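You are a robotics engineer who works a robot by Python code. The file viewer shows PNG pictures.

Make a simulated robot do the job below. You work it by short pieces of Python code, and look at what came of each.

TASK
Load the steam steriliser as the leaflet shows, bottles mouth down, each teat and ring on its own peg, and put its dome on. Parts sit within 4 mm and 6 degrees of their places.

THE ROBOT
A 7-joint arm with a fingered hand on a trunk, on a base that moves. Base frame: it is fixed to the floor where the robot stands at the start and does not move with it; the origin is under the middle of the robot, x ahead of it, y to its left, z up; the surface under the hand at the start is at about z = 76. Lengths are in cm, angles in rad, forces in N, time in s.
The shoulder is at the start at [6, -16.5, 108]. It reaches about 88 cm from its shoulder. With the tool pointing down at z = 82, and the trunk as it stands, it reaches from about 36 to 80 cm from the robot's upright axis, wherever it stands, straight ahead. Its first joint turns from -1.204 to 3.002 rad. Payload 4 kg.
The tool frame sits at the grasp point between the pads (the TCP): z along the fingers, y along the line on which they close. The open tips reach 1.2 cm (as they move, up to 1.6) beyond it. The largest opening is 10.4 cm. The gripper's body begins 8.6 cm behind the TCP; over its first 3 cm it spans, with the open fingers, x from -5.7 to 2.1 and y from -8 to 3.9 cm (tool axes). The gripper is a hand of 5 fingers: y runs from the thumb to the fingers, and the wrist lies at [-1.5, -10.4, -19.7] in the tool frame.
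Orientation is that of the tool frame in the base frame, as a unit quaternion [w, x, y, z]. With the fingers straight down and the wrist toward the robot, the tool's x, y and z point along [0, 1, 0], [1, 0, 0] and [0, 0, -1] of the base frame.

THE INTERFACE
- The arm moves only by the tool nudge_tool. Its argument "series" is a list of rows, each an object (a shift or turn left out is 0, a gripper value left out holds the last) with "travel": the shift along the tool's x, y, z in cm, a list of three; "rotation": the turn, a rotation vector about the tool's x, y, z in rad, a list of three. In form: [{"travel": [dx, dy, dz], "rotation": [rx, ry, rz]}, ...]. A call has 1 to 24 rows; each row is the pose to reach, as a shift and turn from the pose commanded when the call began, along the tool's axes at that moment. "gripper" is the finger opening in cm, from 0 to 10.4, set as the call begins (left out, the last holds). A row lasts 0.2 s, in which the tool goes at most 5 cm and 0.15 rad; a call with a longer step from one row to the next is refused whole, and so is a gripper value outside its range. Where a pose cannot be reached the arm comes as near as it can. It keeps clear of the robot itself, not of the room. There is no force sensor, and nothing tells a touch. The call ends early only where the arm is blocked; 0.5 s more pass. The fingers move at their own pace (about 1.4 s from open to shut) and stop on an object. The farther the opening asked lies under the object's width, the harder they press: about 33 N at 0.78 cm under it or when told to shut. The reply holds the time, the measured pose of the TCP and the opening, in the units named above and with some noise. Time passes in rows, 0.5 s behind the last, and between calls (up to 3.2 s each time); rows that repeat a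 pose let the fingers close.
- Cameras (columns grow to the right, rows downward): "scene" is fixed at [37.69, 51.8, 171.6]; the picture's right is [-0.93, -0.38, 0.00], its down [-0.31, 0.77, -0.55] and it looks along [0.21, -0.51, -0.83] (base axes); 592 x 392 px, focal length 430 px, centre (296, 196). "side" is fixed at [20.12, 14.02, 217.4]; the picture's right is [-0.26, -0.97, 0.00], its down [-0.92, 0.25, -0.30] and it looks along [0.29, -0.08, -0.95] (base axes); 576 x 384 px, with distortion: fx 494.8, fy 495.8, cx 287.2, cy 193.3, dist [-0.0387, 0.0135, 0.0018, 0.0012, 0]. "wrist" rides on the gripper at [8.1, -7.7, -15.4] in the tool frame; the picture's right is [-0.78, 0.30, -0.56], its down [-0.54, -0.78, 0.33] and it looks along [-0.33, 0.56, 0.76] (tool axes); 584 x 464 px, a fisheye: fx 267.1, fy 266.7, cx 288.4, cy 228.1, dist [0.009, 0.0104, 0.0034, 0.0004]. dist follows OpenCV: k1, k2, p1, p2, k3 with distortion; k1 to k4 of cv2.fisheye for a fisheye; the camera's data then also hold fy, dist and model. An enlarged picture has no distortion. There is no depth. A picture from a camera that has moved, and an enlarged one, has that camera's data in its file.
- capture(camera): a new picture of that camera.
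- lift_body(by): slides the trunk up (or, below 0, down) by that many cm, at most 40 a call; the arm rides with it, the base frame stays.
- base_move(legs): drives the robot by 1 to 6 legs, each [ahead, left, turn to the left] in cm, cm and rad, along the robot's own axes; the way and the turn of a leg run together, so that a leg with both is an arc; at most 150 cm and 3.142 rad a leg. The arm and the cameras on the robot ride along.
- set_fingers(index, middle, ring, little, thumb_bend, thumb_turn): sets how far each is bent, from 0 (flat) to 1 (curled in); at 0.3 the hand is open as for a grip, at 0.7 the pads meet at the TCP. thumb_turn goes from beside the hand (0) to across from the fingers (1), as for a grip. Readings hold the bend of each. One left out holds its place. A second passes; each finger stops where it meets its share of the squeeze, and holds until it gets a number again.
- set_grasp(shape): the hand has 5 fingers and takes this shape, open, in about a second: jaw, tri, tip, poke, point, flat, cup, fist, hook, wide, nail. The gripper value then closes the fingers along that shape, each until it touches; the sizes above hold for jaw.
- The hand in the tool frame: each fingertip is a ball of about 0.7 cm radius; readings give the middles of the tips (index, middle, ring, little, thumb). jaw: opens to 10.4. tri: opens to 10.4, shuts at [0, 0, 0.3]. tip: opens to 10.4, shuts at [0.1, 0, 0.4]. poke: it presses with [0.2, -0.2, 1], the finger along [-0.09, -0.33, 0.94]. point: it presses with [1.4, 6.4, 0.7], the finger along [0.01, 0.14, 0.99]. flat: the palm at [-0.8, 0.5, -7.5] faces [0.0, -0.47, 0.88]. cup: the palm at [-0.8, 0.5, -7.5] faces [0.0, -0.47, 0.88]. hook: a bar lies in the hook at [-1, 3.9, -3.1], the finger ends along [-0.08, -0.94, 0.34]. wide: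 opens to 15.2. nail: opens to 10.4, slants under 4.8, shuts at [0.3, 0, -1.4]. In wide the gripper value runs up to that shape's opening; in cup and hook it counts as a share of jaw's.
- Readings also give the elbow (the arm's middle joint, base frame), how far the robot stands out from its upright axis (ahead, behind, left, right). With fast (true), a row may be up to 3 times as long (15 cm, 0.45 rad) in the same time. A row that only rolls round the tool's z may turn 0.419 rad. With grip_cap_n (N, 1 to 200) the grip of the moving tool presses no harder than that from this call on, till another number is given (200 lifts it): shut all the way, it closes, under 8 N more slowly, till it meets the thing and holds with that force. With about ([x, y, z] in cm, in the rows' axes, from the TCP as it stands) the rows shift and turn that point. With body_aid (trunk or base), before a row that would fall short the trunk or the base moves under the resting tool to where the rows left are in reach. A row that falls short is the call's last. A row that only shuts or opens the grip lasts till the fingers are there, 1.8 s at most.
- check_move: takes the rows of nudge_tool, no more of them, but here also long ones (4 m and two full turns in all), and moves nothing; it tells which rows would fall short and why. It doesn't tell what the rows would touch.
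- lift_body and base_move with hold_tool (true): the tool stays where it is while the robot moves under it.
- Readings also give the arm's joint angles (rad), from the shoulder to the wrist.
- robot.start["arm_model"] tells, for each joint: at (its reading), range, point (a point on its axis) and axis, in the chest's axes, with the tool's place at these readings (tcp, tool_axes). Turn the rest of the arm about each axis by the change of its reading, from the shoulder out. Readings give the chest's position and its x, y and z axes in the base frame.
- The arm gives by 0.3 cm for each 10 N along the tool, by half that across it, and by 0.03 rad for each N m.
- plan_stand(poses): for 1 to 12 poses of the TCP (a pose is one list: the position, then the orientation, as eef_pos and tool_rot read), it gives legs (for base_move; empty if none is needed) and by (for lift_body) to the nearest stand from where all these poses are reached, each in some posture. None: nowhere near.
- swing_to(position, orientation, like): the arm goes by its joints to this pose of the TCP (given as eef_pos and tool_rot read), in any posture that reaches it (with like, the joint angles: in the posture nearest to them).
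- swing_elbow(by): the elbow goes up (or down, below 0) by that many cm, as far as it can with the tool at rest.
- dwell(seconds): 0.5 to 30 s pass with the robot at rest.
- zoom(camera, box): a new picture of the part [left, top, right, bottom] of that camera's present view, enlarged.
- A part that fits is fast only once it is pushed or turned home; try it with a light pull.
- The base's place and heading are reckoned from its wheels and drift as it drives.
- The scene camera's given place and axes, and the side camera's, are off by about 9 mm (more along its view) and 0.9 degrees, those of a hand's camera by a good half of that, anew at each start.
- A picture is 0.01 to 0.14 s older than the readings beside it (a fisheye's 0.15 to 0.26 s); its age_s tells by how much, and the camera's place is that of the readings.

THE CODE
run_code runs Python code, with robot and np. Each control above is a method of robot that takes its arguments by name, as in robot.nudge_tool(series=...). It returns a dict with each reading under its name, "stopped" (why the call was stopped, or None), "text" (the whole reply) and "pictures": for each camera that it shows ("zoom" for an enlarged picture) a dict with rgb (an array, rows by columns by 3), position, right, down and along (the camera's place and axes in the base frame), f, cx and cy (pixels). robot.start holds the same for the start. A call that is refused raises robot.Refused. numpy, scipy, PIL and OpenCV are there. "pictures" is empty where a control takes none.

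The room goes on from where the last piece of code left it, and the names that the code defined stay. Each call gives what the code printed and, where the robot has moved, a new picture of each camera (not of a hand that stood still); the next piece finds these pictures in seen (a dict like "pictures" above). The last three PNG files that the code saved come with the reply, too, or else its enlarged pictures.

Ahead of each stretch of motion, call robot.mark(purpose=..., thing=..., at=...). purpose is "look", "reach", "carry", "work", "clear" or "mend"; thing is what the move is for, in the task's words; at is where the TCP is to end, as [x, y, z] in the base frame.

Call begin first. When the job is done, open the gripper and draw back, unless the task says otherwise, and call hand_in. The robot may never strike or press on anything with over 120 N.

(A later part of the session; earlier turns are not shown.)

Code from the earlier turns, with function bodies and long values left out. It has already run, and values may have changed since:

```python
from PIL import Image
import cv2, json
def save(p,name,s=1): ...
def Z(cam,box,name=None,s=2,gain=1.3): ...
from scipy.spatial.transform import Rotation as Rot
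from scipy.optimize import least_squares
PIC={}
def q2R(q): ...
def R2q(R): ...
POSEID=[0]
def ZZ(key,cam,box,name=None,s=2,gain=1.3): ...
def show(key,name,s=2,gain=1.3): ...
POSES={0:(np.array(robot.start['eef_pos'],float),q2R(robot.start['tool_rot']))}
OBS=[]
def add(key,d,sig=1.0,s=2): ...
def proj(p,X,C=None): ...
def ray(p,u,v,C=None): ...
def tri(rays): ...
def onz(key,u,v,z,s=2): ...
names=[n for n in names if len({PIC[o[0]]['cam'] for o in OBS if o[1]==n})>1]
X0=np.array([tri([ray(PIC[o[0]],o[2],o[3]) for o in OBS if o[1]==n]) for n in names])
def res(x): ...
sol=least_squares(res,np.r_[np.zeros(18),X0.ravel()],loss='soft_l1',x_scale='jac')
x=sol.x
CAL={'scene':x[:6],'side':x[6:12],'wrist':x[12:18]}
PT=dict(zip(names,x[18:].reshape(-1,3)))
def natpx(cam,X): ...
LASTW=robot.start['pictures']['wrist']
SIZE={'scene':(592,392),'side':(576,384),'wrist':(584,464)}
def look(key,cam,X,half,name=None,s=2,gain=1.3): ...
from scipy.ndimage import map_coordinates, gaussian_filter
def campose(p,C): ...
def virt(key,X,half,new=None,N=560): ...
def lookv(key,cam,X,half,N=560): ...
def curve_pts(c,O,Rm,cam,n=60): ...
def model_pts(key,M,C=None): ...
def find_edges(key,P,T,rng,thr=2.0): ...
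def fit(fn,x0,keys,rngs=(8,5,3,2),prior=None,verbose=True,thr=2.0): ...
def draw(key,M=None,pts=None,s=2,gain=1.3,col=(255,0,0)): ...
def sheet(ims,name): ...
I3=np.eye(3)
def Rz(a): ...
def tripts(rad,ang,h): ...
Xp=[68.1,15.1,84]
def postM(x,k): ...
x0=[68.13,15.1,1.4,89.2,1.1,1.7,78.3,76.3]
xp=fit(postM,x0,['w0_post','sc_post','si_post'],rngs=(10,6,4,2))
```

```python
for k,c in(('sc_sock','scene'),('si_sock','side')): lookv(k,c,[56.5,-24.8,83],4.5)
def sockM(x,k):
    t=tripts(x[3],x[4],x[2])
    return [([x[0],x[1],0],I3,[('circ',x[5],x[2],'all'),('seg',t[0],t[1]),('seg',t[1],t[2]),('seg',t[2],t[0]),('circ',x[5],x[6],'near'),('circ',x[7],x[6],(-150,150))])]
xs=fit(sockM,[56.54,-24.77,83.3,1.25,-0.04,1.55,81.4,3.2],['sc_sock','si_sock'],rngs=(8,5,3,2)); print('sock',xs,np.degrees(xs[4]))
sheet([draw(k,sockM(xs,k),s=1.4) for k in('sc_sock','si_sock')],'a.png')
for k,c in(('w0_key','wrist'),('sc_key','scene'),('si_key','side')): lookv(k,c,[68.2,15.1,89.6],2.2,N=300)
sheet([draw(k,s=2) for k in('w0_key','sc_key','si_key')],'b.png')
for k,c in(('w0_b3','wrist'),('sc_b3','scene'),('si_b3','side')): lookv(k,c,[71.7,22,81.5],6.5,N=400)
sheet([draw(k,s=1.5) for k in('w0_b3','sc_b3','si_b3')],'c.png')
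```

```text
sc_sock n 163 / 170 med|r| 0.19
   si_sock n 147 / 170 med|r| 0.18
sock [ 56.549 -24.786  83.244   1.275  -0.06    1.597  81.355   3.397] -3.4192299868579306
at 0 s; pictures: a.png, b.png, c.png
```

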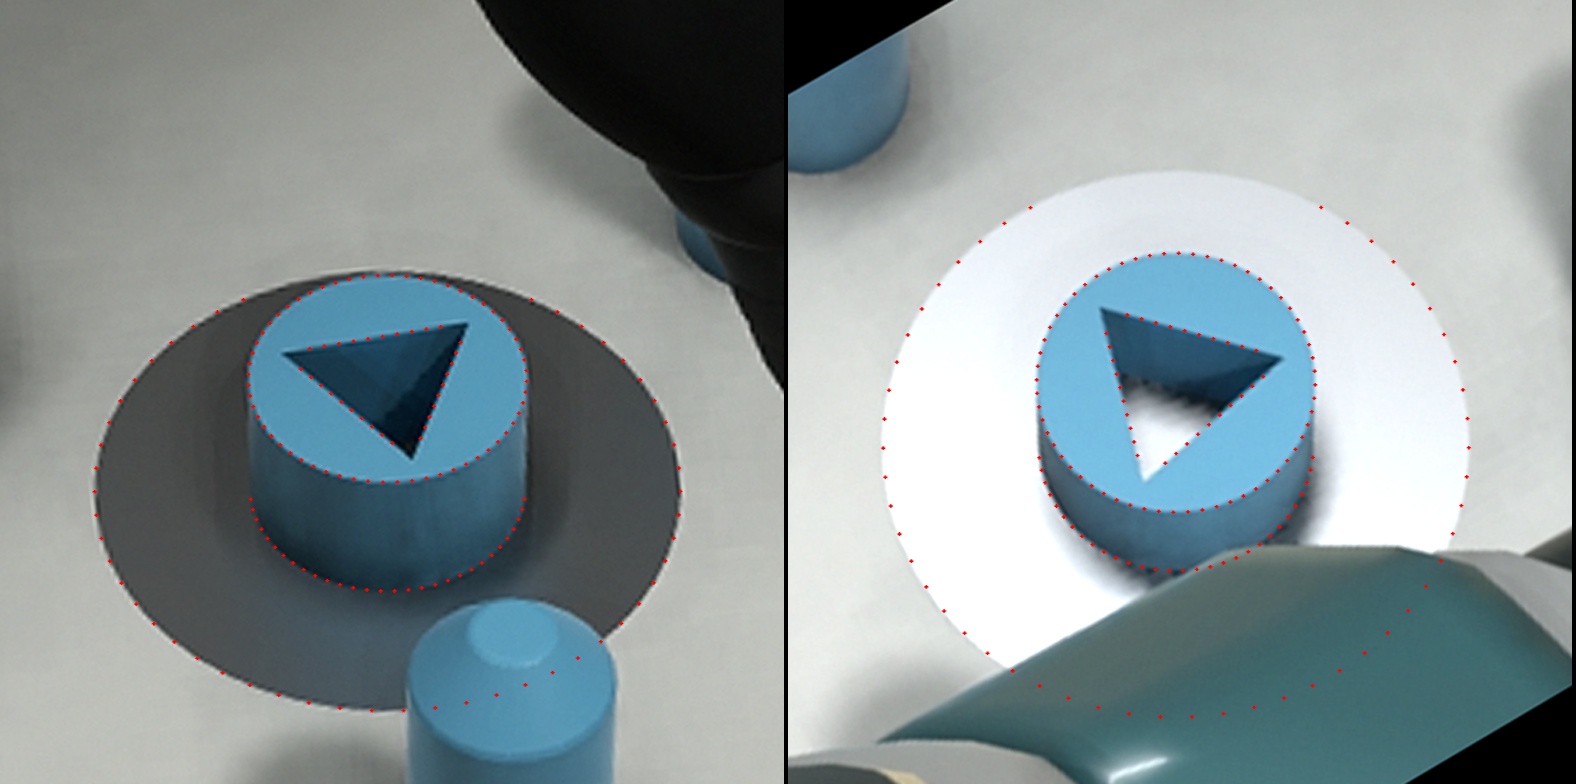

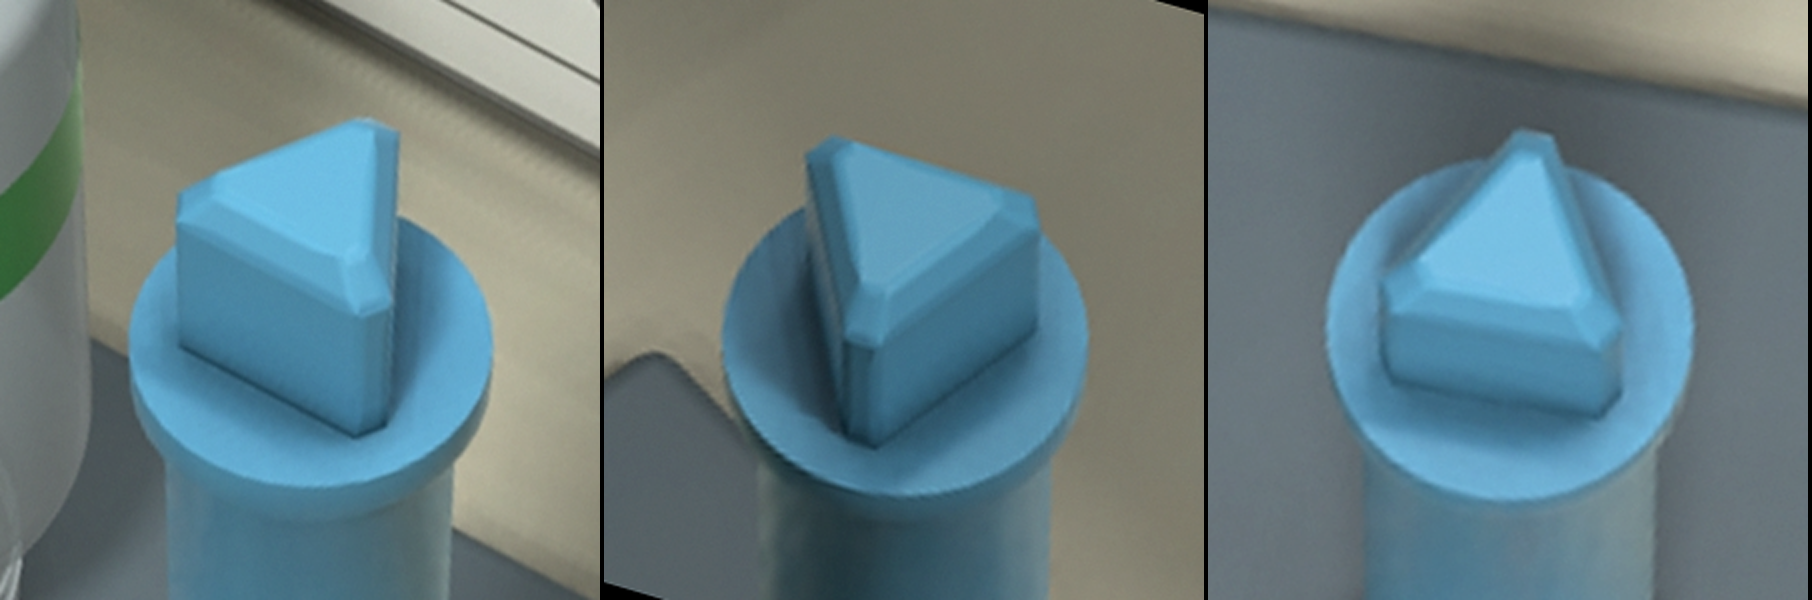

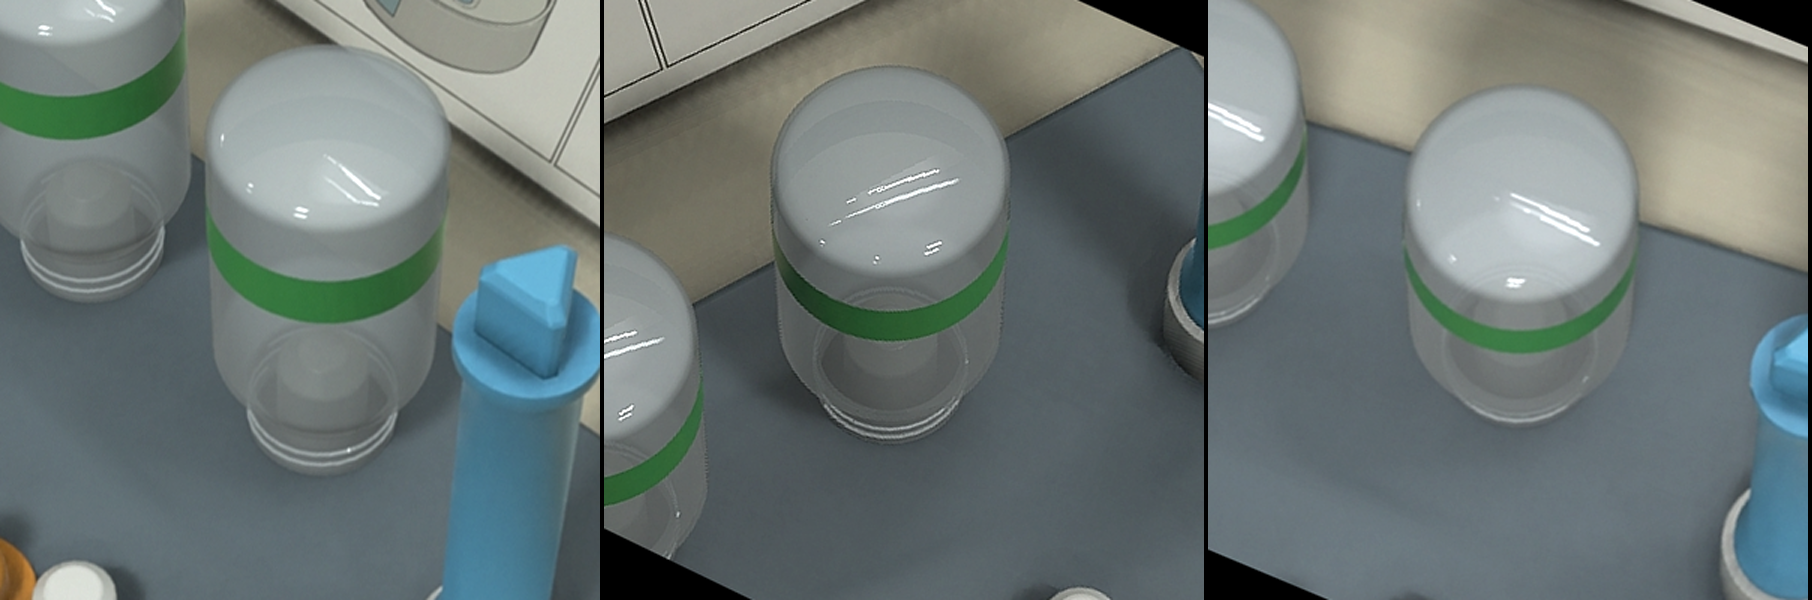

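```python
def keycurves(cam_l,ri,ang,h0,h1,ri2,h2):
    # faces of the triangular key; ri inradius; vertex direction ang
    cs=[]
    for i in range(3):
        a=ang+np.pi/3+i*2*np.pi/3; n=np.array([np.cos(a),np.sin(a),0]); t=np.array([-n[1],n[0],0]); L=ri*1.3
        vis=n@cam_l/np.hypot(*cam_l[:2])
        if vis>.35: cs.append(('seg',ri*n-L*t+[0,0,h0],ri*n+L*t+[0,0,h0])); cs.append(('seg',ri*n-L*t+[0,0,h1],ri*n+L*t+[0,0,h1]))
        if vis>-.1 or vis<-.8: cs.append(('seg',ri2*n-L*.7*t+[0,0,h2],ri2*n+L*.7*t+[0,0,h2]))
    return cs
def keyM(x,k):
    cam=campose(PIC[k],CAL)[0]-[68.2,15.1,89]
    cs=[]
    for i in range(3):
        a0=np.radians(-9)+np.pi/3+i*2*np.pi/3; vis=np.array([np.cos(a0),np.sin(a0)])@cam[:2]/np.hypot(*cam[:2])
        a=x[3]+np.pi/3+i*2*np.pi/3; n=np.array([np.cos(a),np.sin(a),0]); t=np.array([-n[1],n[0],0]); L=.75
        if vis>.35: cs+= [('seg',x[4]*n-L*t+[0,0,h],x[4]*n+L*t+[0,0,h]) for h in(x[2],x[2]+x[5])]
        if vis>.35 or vis<-.7: cs.append(('seg',x[6]*n-L*.7*t+[0,0,x[2]+x[7]],x[6]*n+L*.7*t+[0,0,x[2]+x[7]]))
    return [([x[0],x[1],0],I3,cs+[('circ',1.35,x[2],(-120,120))])]
xk=fit(keyM,[68.2,15.09,89.05,np.radians(-9),.58,1.35,.43,1.6],['w0_key','sc_key','si_key'],rngs=(6,4,3,2),thr=1);print('key',xk,np.degrees(xk[3]))
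sheet([draw(k,keyM(xk,k),s=2) for k in('w0_key','sc_key','si_key')],'a.png')
def botM(x,k):
    return [([x[0],x[1],0],I3,[('circ',x[2],x[3],'near'),('circ',x[2],x[4],'near'),('sil',x[2],80.5,85),('circ',x[5],x[6],(-50,50)),('circ',x[7],x[8],(110,250))])]
BOT={}
for i,c in((3,[71.7,21.9]),(2,[72.9,29.3]),(1,[74.1,36.7])):
    ks=['%s_b%d'%(a,i) for a in('w0','sc','si')]
    for k,cm in zip(ks,('wrist','scene','side')): lookv(k,cm,c+[81.5],6.5,N=400)
    x0=c+([2.5,84.2,82.9,1.6,76.5,2.3,86.2] if i==3 else list(BOT[3][2:]))
    BOT[i]=fit(botM,x0,ks,rngs=(8,5,3,2),thr=1);print('bot',i,BOT[i])
    if i==3: sheet([draw(k,botM(BOT[i],k),s=1.5) for k in ks],'b.png')
for k,c in(('w0_t3','wrist'),('sc_t3','scene'),('si_t3','side')): lookv(k,c,[63.3,15.3,77.8],2.8,N=300)
for k,c in(('w0_r3','wrist'),('sc_r3','scene'),('si_r3','side')): lookv(k,c,[56.8,18.4,77.5],3.2,N=300)
Image.fromarray(np.vstack([np.hstack([draw(a+'_'+b,s=2) for a in('w0','sc','si')]) for b in('t3','r3')])).save('c.png')
```

```text
w0_key n 43 / 80 med|r| 0.4
   sc_key n 62 / 80 med|r| 0.21
   si_key n 70 / 70 med|r| 0.27
key [68.193 15.087 89.057 -0.159  0.547  1.511  0.247  1.203] -9.124341146426541
   w0_b3 n 56 / 127 med|r| 0.95
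   sc_b3 n 57 / 127 med|r| 0.54
   si_b3 n 68 / 127 med|r| 0.75
bot 3 [72.012 21.892  2.318 83.689 82.085  1.471 76.636  2.308 85.993]
   w0_b2 n 59 / 127 med|r| 0.89
   sc_b2 n 65 / 127 med|r| 0.65
   si_b2 n 73 / 127 med|r| 0.54
bot 2 [73.088 29.307  2.236 83.844 81.654  1.305 76.804  2.31  86.019]
   w0_b1 n 60 / 127 med|r| 0.85
   sc_b1 n 68 / 127 med|r| 0.52
   si_b1 n 75 / 127 med|r| 0.56
bot 1 [74.367 36.651  2.277 83.79  81.597  1.21  76.466  2.14  86.296]
at 0 s; pictures: a.png, b.png, c.png
```

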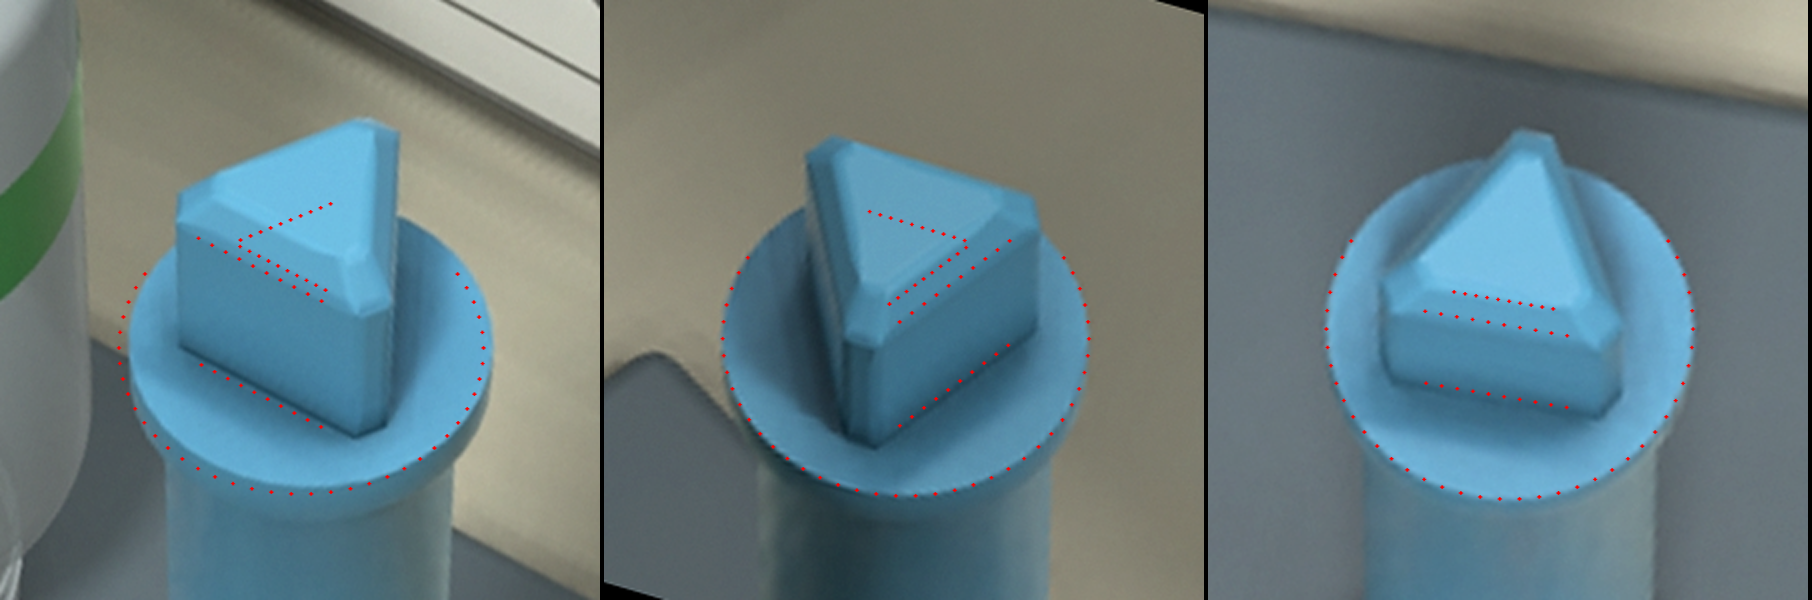

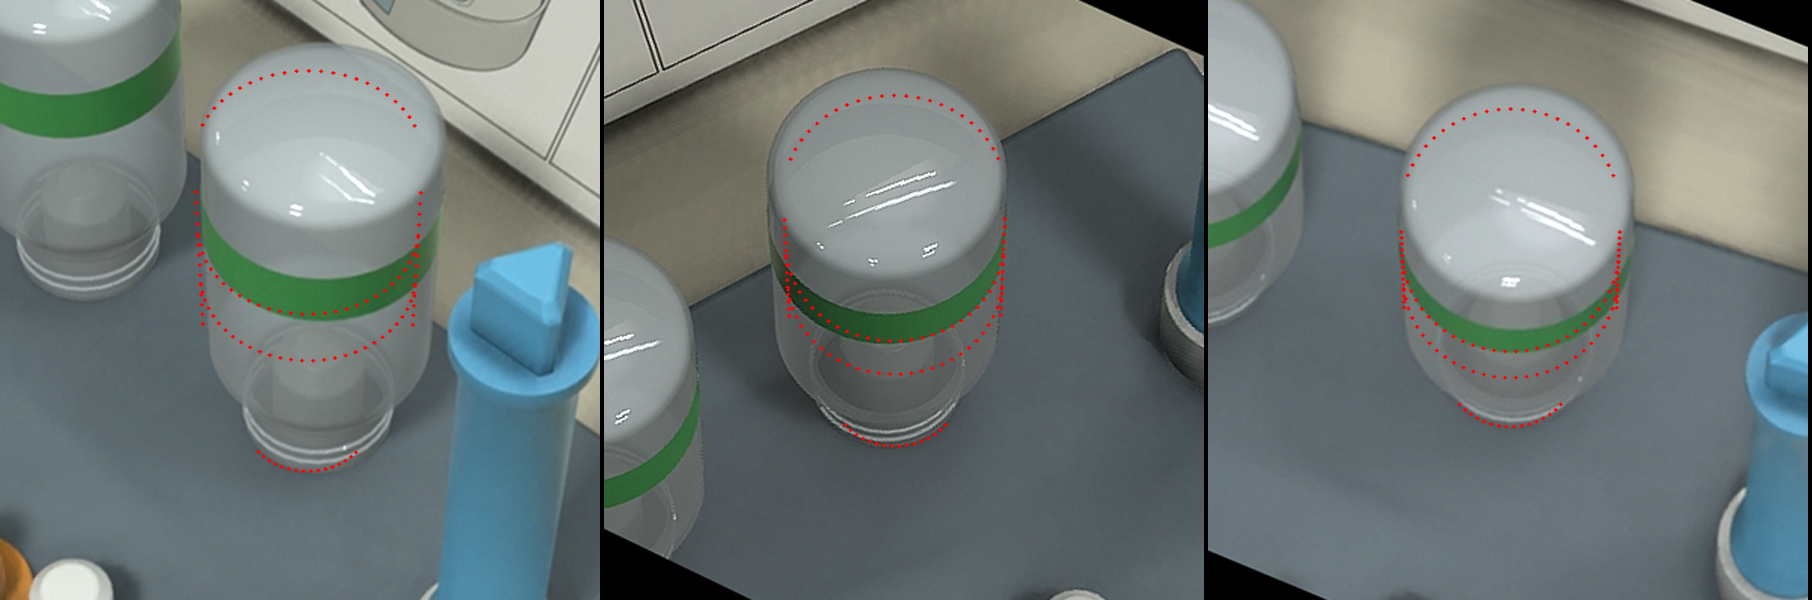

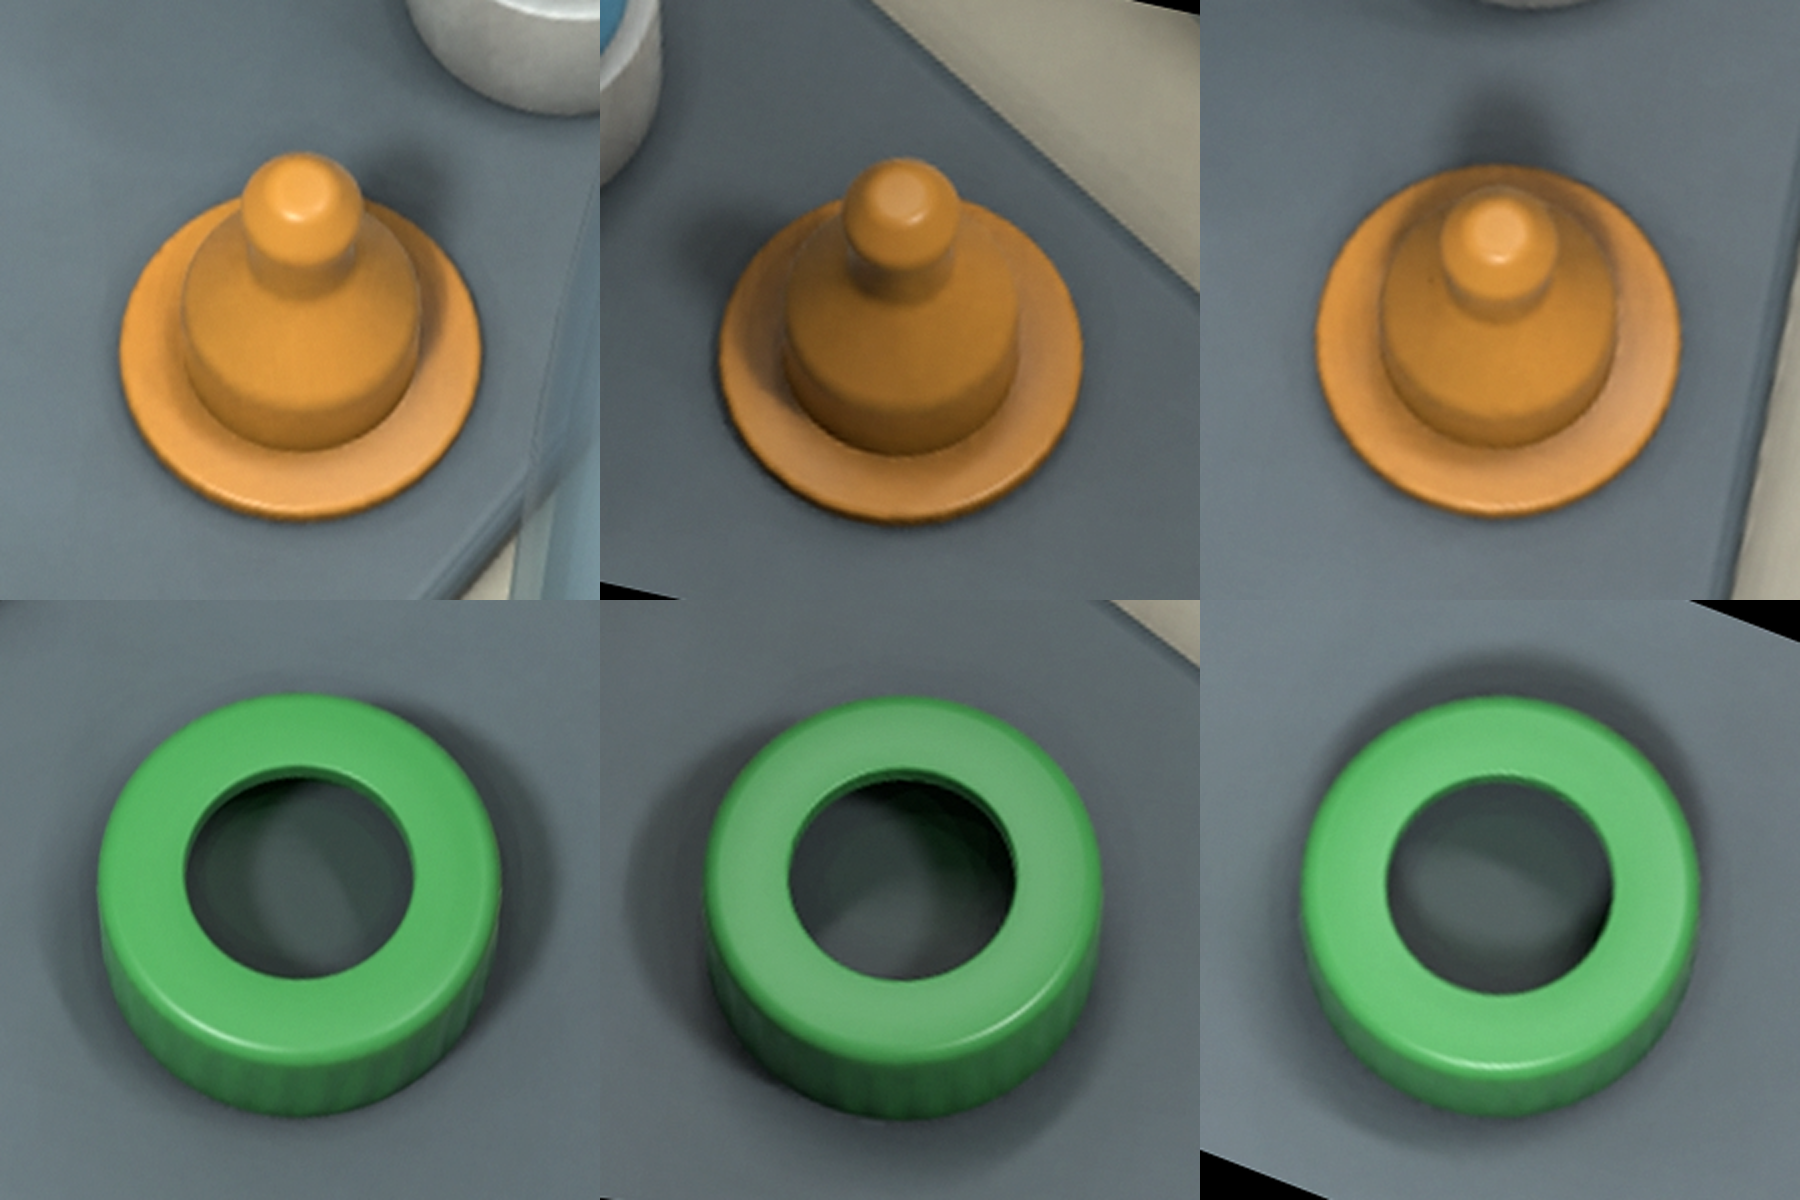

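```python
for i,c in((3,[71.75,21.85]),(2,[72.95,29.25]),(1,[74.15,36.65])):
    ks=['%s_b%d'%(a,i) for a in('w0','sc','si')]
    x0=c+([2.48,85.3,83.9,1.65,76.8,2.3,87.0] if i==3 else list(BOT[3][2:]))
    BOT[i]=fit(botM,x0,ks,rngs=(10,6,4,2),thr=1,prior=[1,1,.02,1,1,.02,1,.02,1]);print('bot',i,BOT[i])
    if i==3: sheet([draw(k,botM(BOT[i],k),s=1.5) for k in ks],'a.png')
def ringM(x,k): return [([x[0],x[1],x[2]],I3,[('circ',x[3],0,'near'),('circ',x[4],x[5],'far'),('circ',x[4],x[6],(-65,65))])]
def teatM(x,k): return [([x[0],x[1],x[2]],I3,[('circ',x[3],0,(-140,140)),('circ',x[4],x[5],'near'),('circ',x[6],x[7],'far')])]
RING={};TEAT={}
for i in(3,2,1):
    ks=['%s_r%d'%(a,i) for a in('w0','sc','si')]; c=PT['ring%d'%i]
    for k,cm in zip(ks,('wrist','scene','side')): lookv(k,cm,[c[0],c[1],77.5],3.2,N=300)
    RING[i]=fit(ringM,[c[0],c[1],78.3,1.2,2.1,-.15,-1.8],ks,rngs=(8,5,3,2),verbose=False);print('ring',i,RING[i])
    ks=['%s_t%d'%(a,i) for a in('w0','sc','si')]; c=PT['teat%d'%i]
    for k,cm in zip(ks,('wrist','scene','side')): lookv(k,cm,[c[0],c[1],77.8],2.8,N=300)
    TEAT[i]=fit(teatM,[c[0],c[1],76.7,1.7,1.1,.1,.55,2.6],ks,rngs=(8,5,3,2),verbose=False);print('teat',i,TEAT[i])
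Image.fromarray(np.vstack([np.hstack([draw(a+'_'+b,M,s=2) for a in('w0','sc','si')]) for b,M in(('t2',teatM(TEAT[2],0)),('r2',ringM(RING[2],0)))])).save('b.png')
for k,c in(('w0_kn','wrist'),('sc_kn','scene'),('si_kn','side')): lookv(k,c,[60.15,.82,96.5],3.6,N=300)
sheet([draw(k,s=2) for k in('w0_kn','sc_kn','si_kn')],'c.png')
```

```text
w0_b3 n 104 / 127 med|r| 1.26
   sc_b3 n 118 / 127 med|r| 0.29
   si_b3 n 115 / 127 med|r| 0.51
bot 3 [72.352 21.811  2.504 84.702 83.308  1.658 76.588  2.285 86.438]
   w0_b2 n 89 / 127 med|r| 0.78
   sc_b2 n 89 / 127 med|r| 0.56
   si_b2 n 94 / 127 med|r| 0.74
bot 2 [73.521 29.227  2.453 83.275 82.614  1.683 76.885  2.321 86.42 ]
   w0_b1 n 70 / 127 med|r| 0.61
   sc_b1 n 75 / 127 med|r| 0.47
   si_b1 n 79 / 127 med|r| 0.87
bot 1 [74.678 36.663  2.445 83.44  82.51   1.671 76.97   2.297 86.528]
ring 3 [56.751 18.407 78.282  1.214  2.1   -0.078 -1.821]
teat 3 [63.269 15.309 76.706  1.704  1.135  0.132  0.515  3.104]
ring 2 [57.03  28.302 78.356  1.22   2.091 -0.08  -1.858]
teat 2 [63.762 25.859 76.726  1.704  1.141  0.153  0.53   2.631]
ring 1 [61.791 34.157 78.419  1.231  2.074 -0.072 -2.012]
teat 1 [68.333 33.083 76.74   1.706  1.146  0.164  0.555  2.622]
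at 0 s; pictures: a.png, b.png, c.png
```

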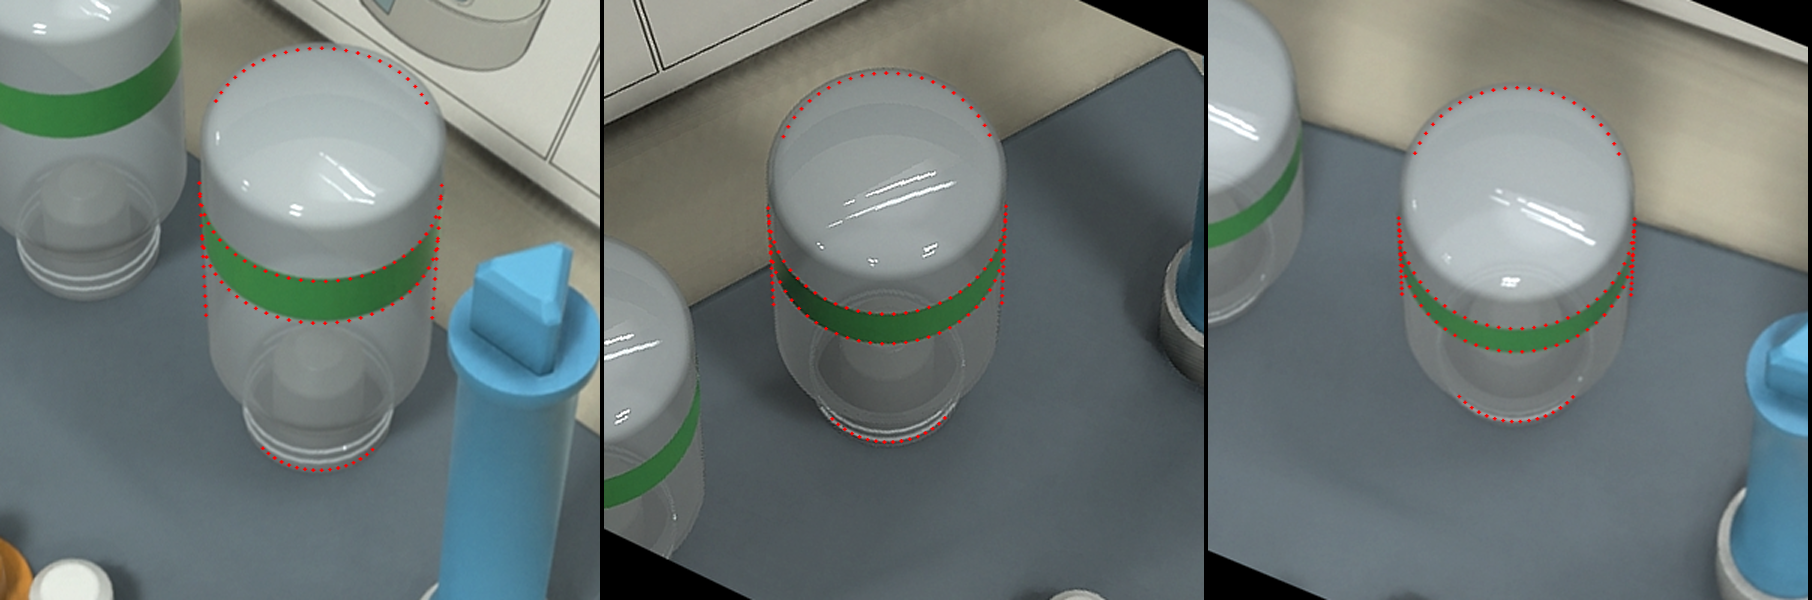

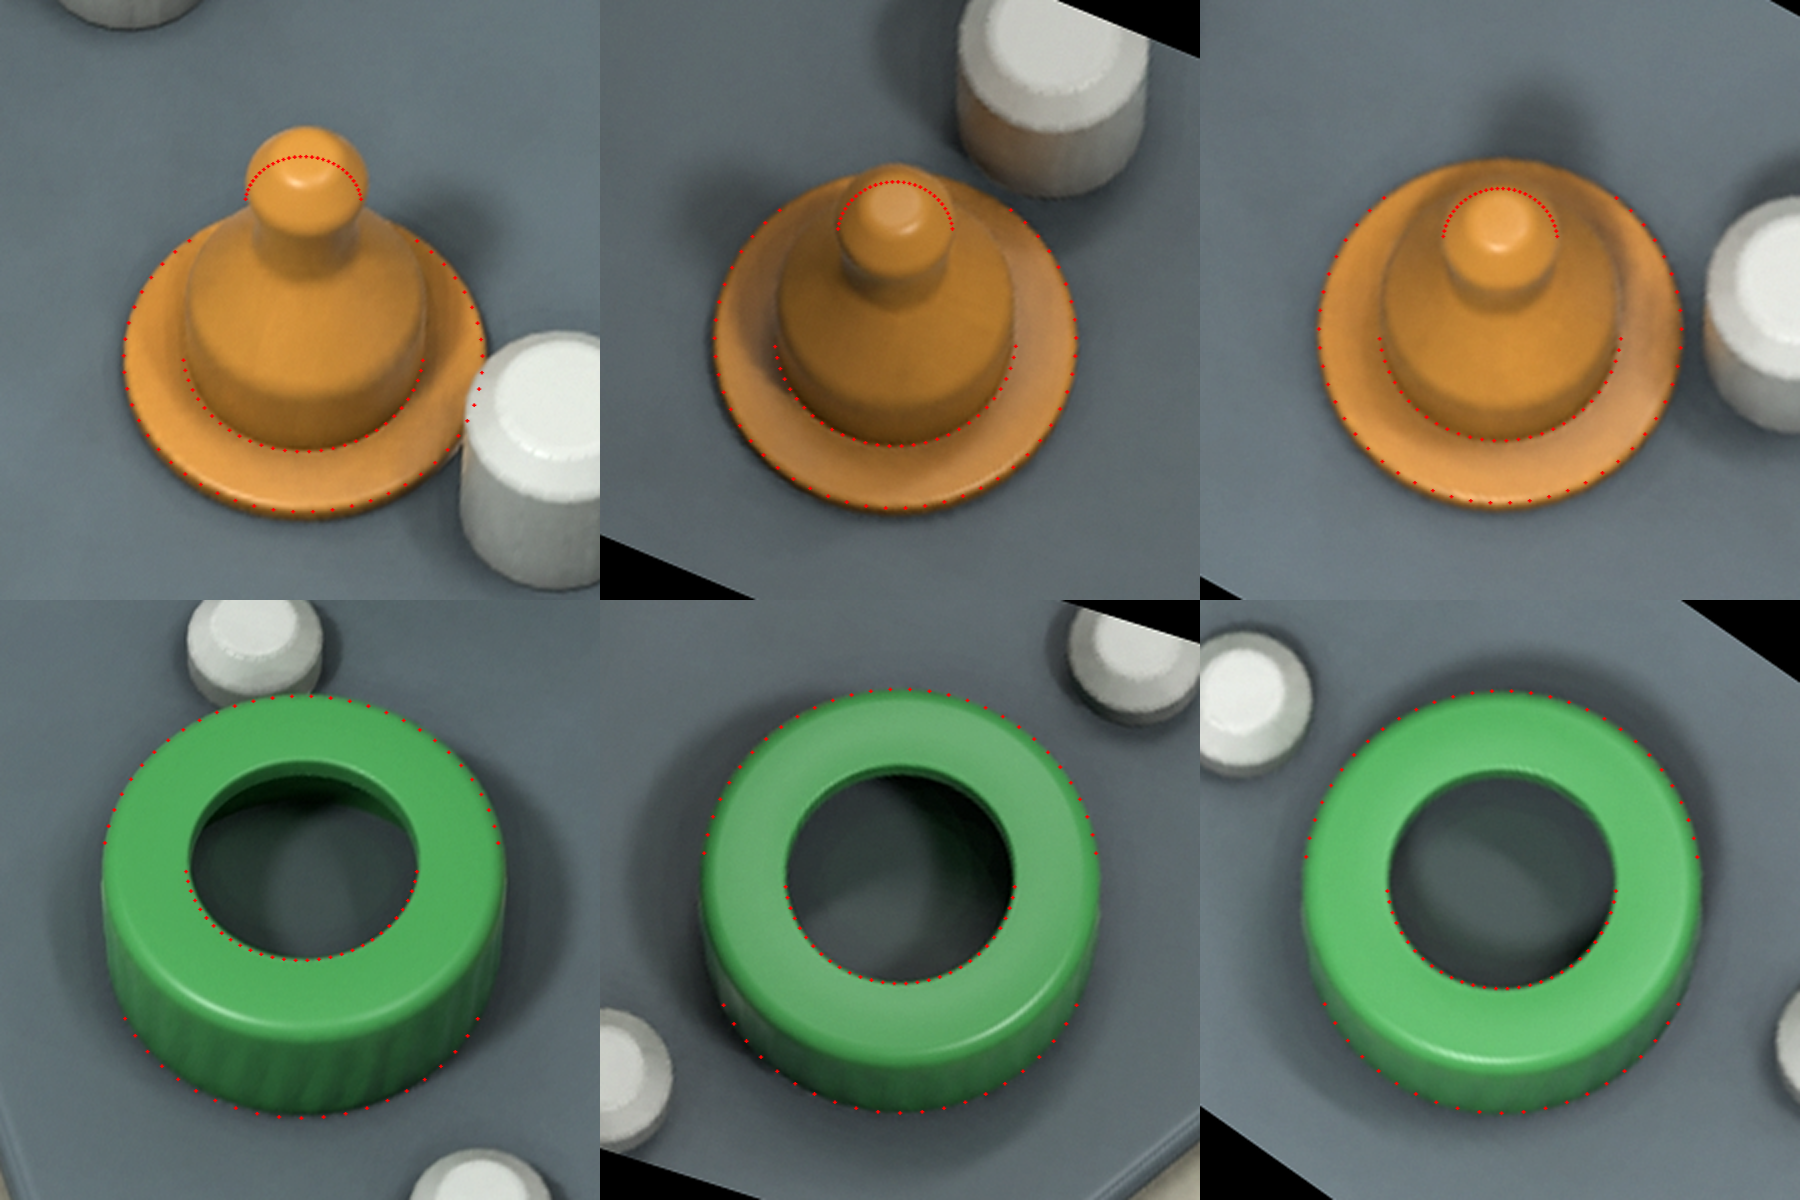

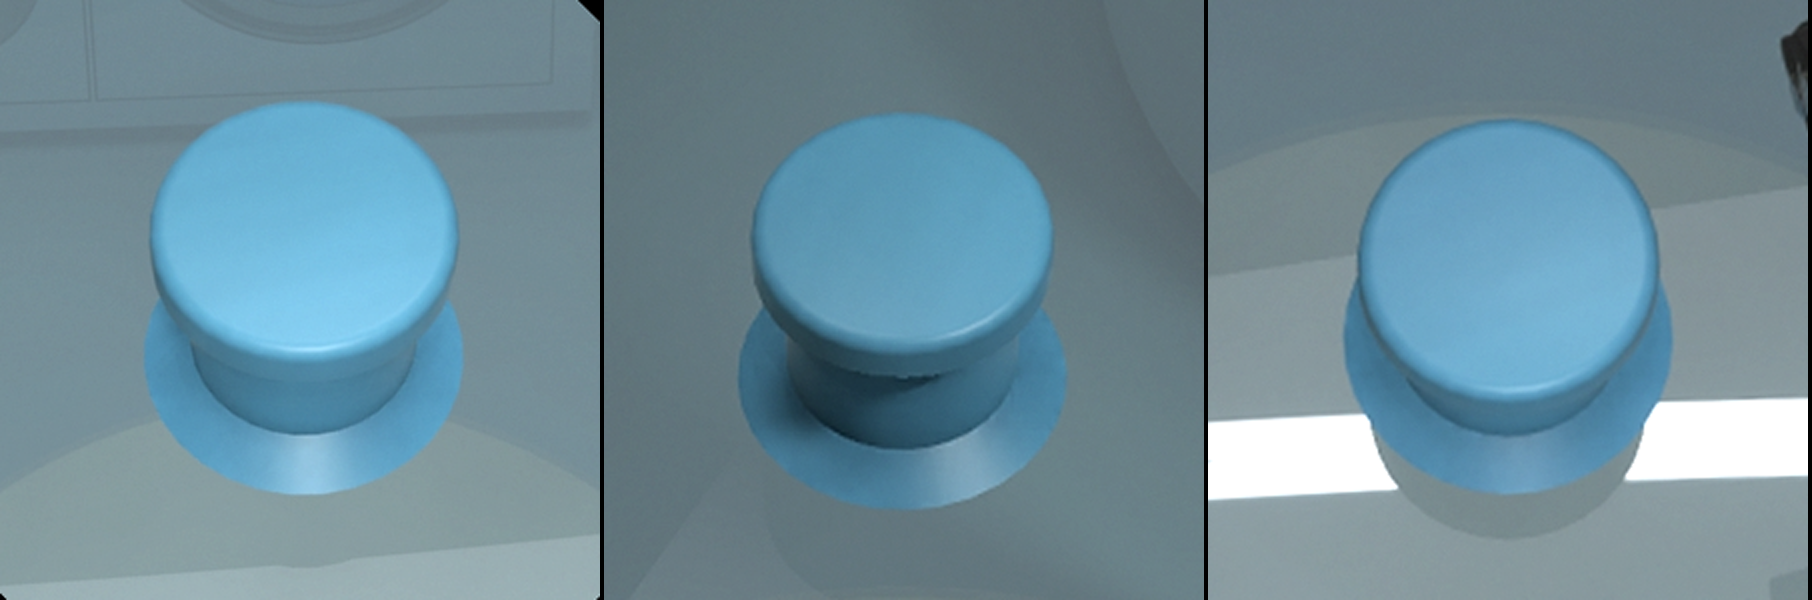

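```python
ZZ('si_floor','side',[130,190,490,384],'a.png',gain=2.2)
ZZ('sc_floor','scene',[200,120,592,392],'b.png',gain=2.5)
def knobM(x,k): return [([x[0],x[1],x[2]],I3,[('circ',x[3],0,(60,300)),('circ',x[4],x[5],(-95,95)),('circ',x[6],x[7],(-70,70))])]
xkn=fit(knobM,[60.15,.82,97.75,1.78,1.95,-2.7,1.35,-2.3],['w0_kn','sc_kn','si_kn'],rngs=(10,6,4,2));print('knob',xkn)
for k,c in(('w0_do','wrist'),('sc_do','scene'),('si_do','side')): lookv(k,c,[60.15,.82,86],15,N=480)
def domeM(x,k): return [([x[0],x[1],0],I3,[('circ',x[2],x[3],(-70,70)),('sil',x[2],78,91),('circ',x[4],x[5],(120,240))])]
xd=fit(domeM,[60.15,.82,10.9,76.1,10.5,94],['sc_do','si_do'],rngs=(10,6,4,2));print('dome',xd)
sheet([draw(k,domeM(xd,k)+knobM(xkn,k),s=1.3) for k in('w0_do','sc_do','si_do')],'c.png')
```

```text
w0_kn n 38 / 94 med|r| 0.95
   sc_kn n 94 / 94 med|r| 0.2
   si_kn n 90 / 94 med|r| 0.35
knob [60.197  0.797 97.803  1.782  1.987 -2.902  1.385 -2.512]
   sc_do n 28 / 71 med|r| 0.28
   si_do n 28 / 71 med|r| 0.61
dome [60.186  0.989 11.563 79.297  9.827 94.322]
at 0 s; pictures: a.png, b.png, c.png
```

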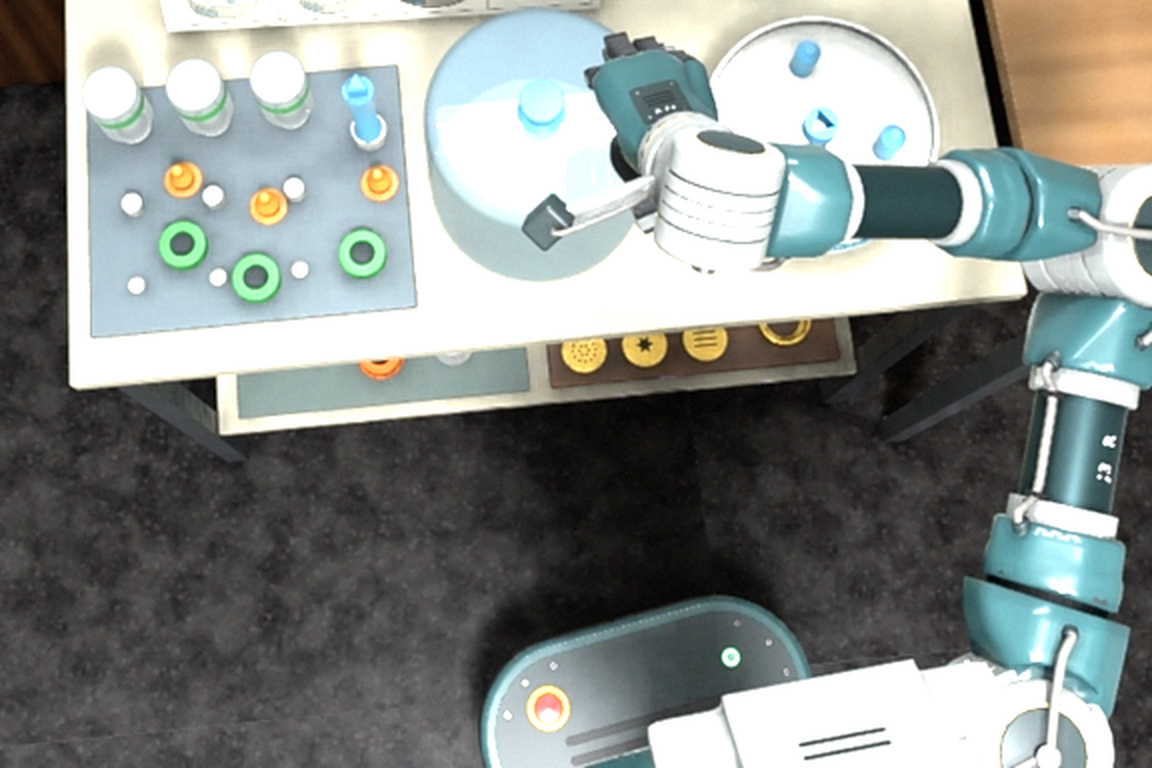

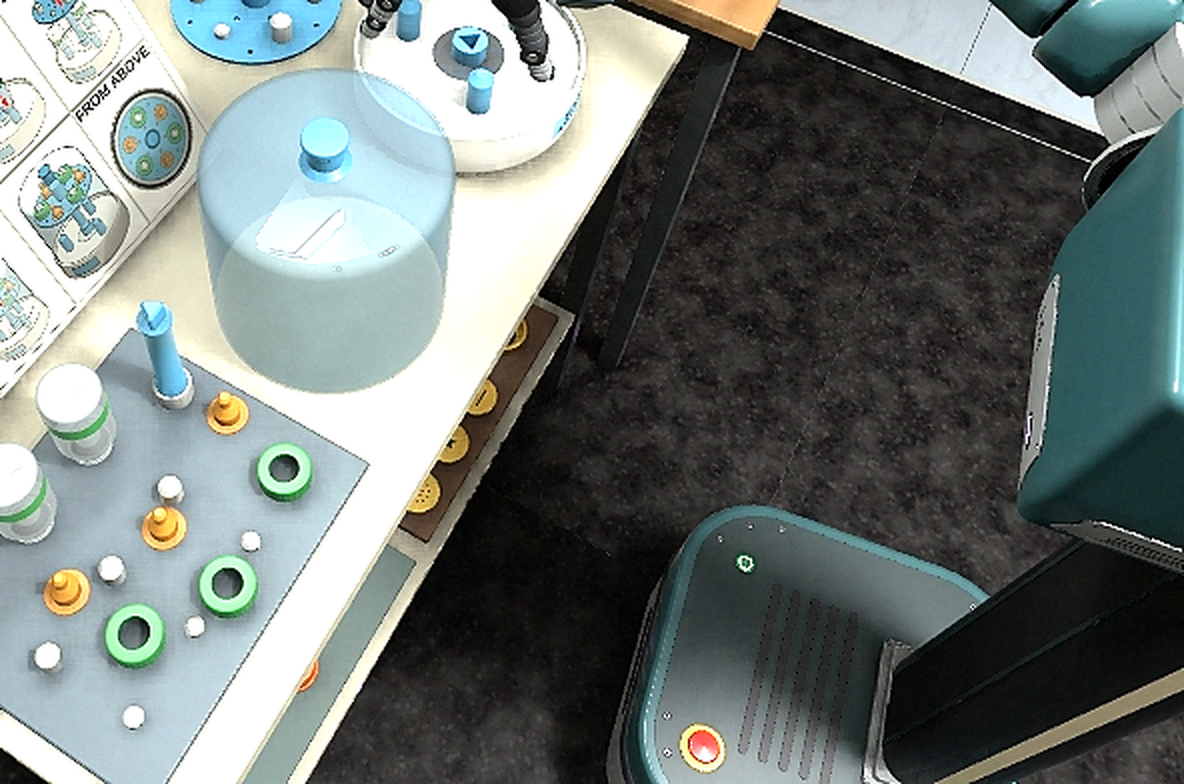

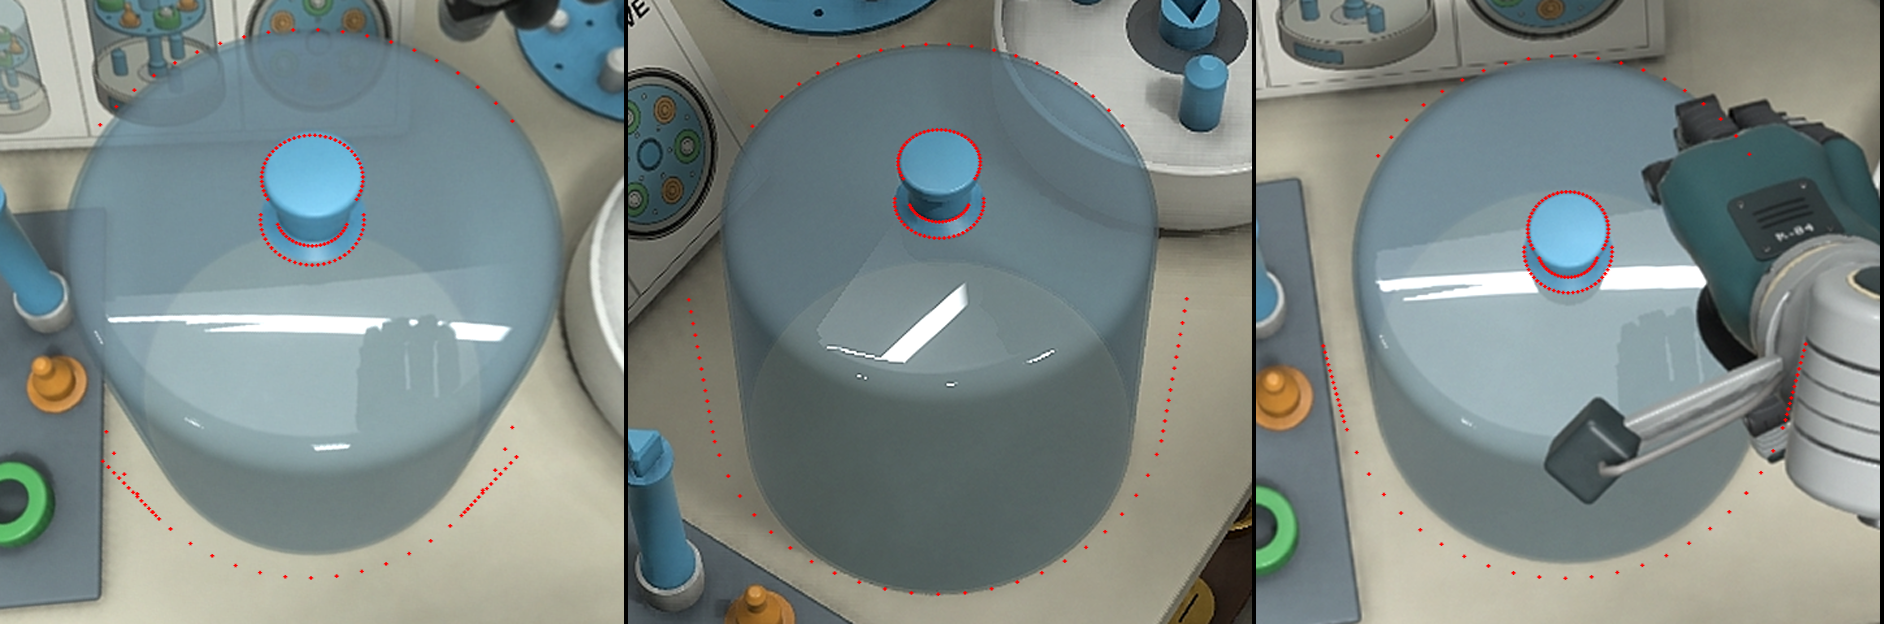

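```python
xd=fit(domeM,[60.19,.8,10.05,76.1,9.8,94.3],['sc_do','si_do','w0_do'],rngs=(6,4,2));print('dome',xd)
for k,c in(('w0_ba','wrist'),('sc_ba','scene'),('si_ba','side')): lookv(k,c,[56.55,-24.8,81],11.8,N=560)
def baseM(x,k):
    cs=[('circ',x[2],x[3],(110,250)),('circ',x[4],x[5],(110,250))]
    if k[:2]!='si': cs+=[('circ',x[4],x[3]+.05,(-70,70)),('circ',x[6],x[7],(-25,60))]
    for i in range(3):
        a=x[8]+i*2*np.pi/3; off=x[9]*np.array([np.cos(a),np.sin(a)])
        if (k[:2],i) in(('sc',0),('sc',1),('si',0),('si',2),('w0',2)): cs+=[('circ',x[10],x[5],'near',off),('sil',x[10],82,84.5,(1,-1),off),('circ',.5,x[11],'far',off)]
    return [([x[0],x[1],0],I3,cs)]
xb=fit(baseM,[56.55,-24.79,10.9,82.3,10.5,81.33,10.9,76.4,-.06,6.2,1.1,85.9],['sc_ba','si_ba','w0_ba'],rngs=(8,5,3,2));print('base',xb)
sheet([draw(k,baseM(xb,k),s=1.5) for k in('sc_ba','si_ba')],'a.png')
sheet([draw(k,baseM(xb,k),s=1.5) for k in('w0_ba',)]+[draw('sc_do',domeM(xd,k),s=1.5)],'b.png')
print('front edge',onz('si_floor',70,385,76.1),onz('si_floor',1027,293,76.1),onz('sc_floor',687,37,76.1))
print('shelf',tri([ray(PIC['si_floor'],856/2,372/2),ray(PIC['sc_floor'],574/2,316/2)]))
print('estop',tri([ray(PIC['si_floor'],548/2,707/2),ray(PIC['sc_floor'],704/2,745/2)]),'leg',onz('si_floor',240,460,0),onz('si_floor',830,403,0))
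```

```text
sc_do n 71 / 71 med|r| 0.35
   si_do n 64 / 71 med|r| 0.41
   w0_do n 58 / 71 med|r| 0.75
dome [60.195  0.814 10.056 75.659  9.68  94.333]
   sc_ba n 221 / 259 med|r| 0.25
   si_ba n 212 / 222 med|r| 0.35
   w0_ba n 96 / 171 med|r| 0.97
base [ 56.523 -24.761  10.771  82.112  10.255  81.369  10.554  76.1    -0.06    6.201   1.118  85.847]
front edge [52.128 46.851 76.1  ] [ 37.908 -39.744  76.1  ] [ 38.108 -39.369  76.1  ]
shelf [ 40.638 -35.814  22.969]
estop [12.62  11.648 25.333] leg [53.14  43.694  0.   ] [ 39.84  -36.814   0.   ]
at 0 s; pictures: a.png, b.png
```

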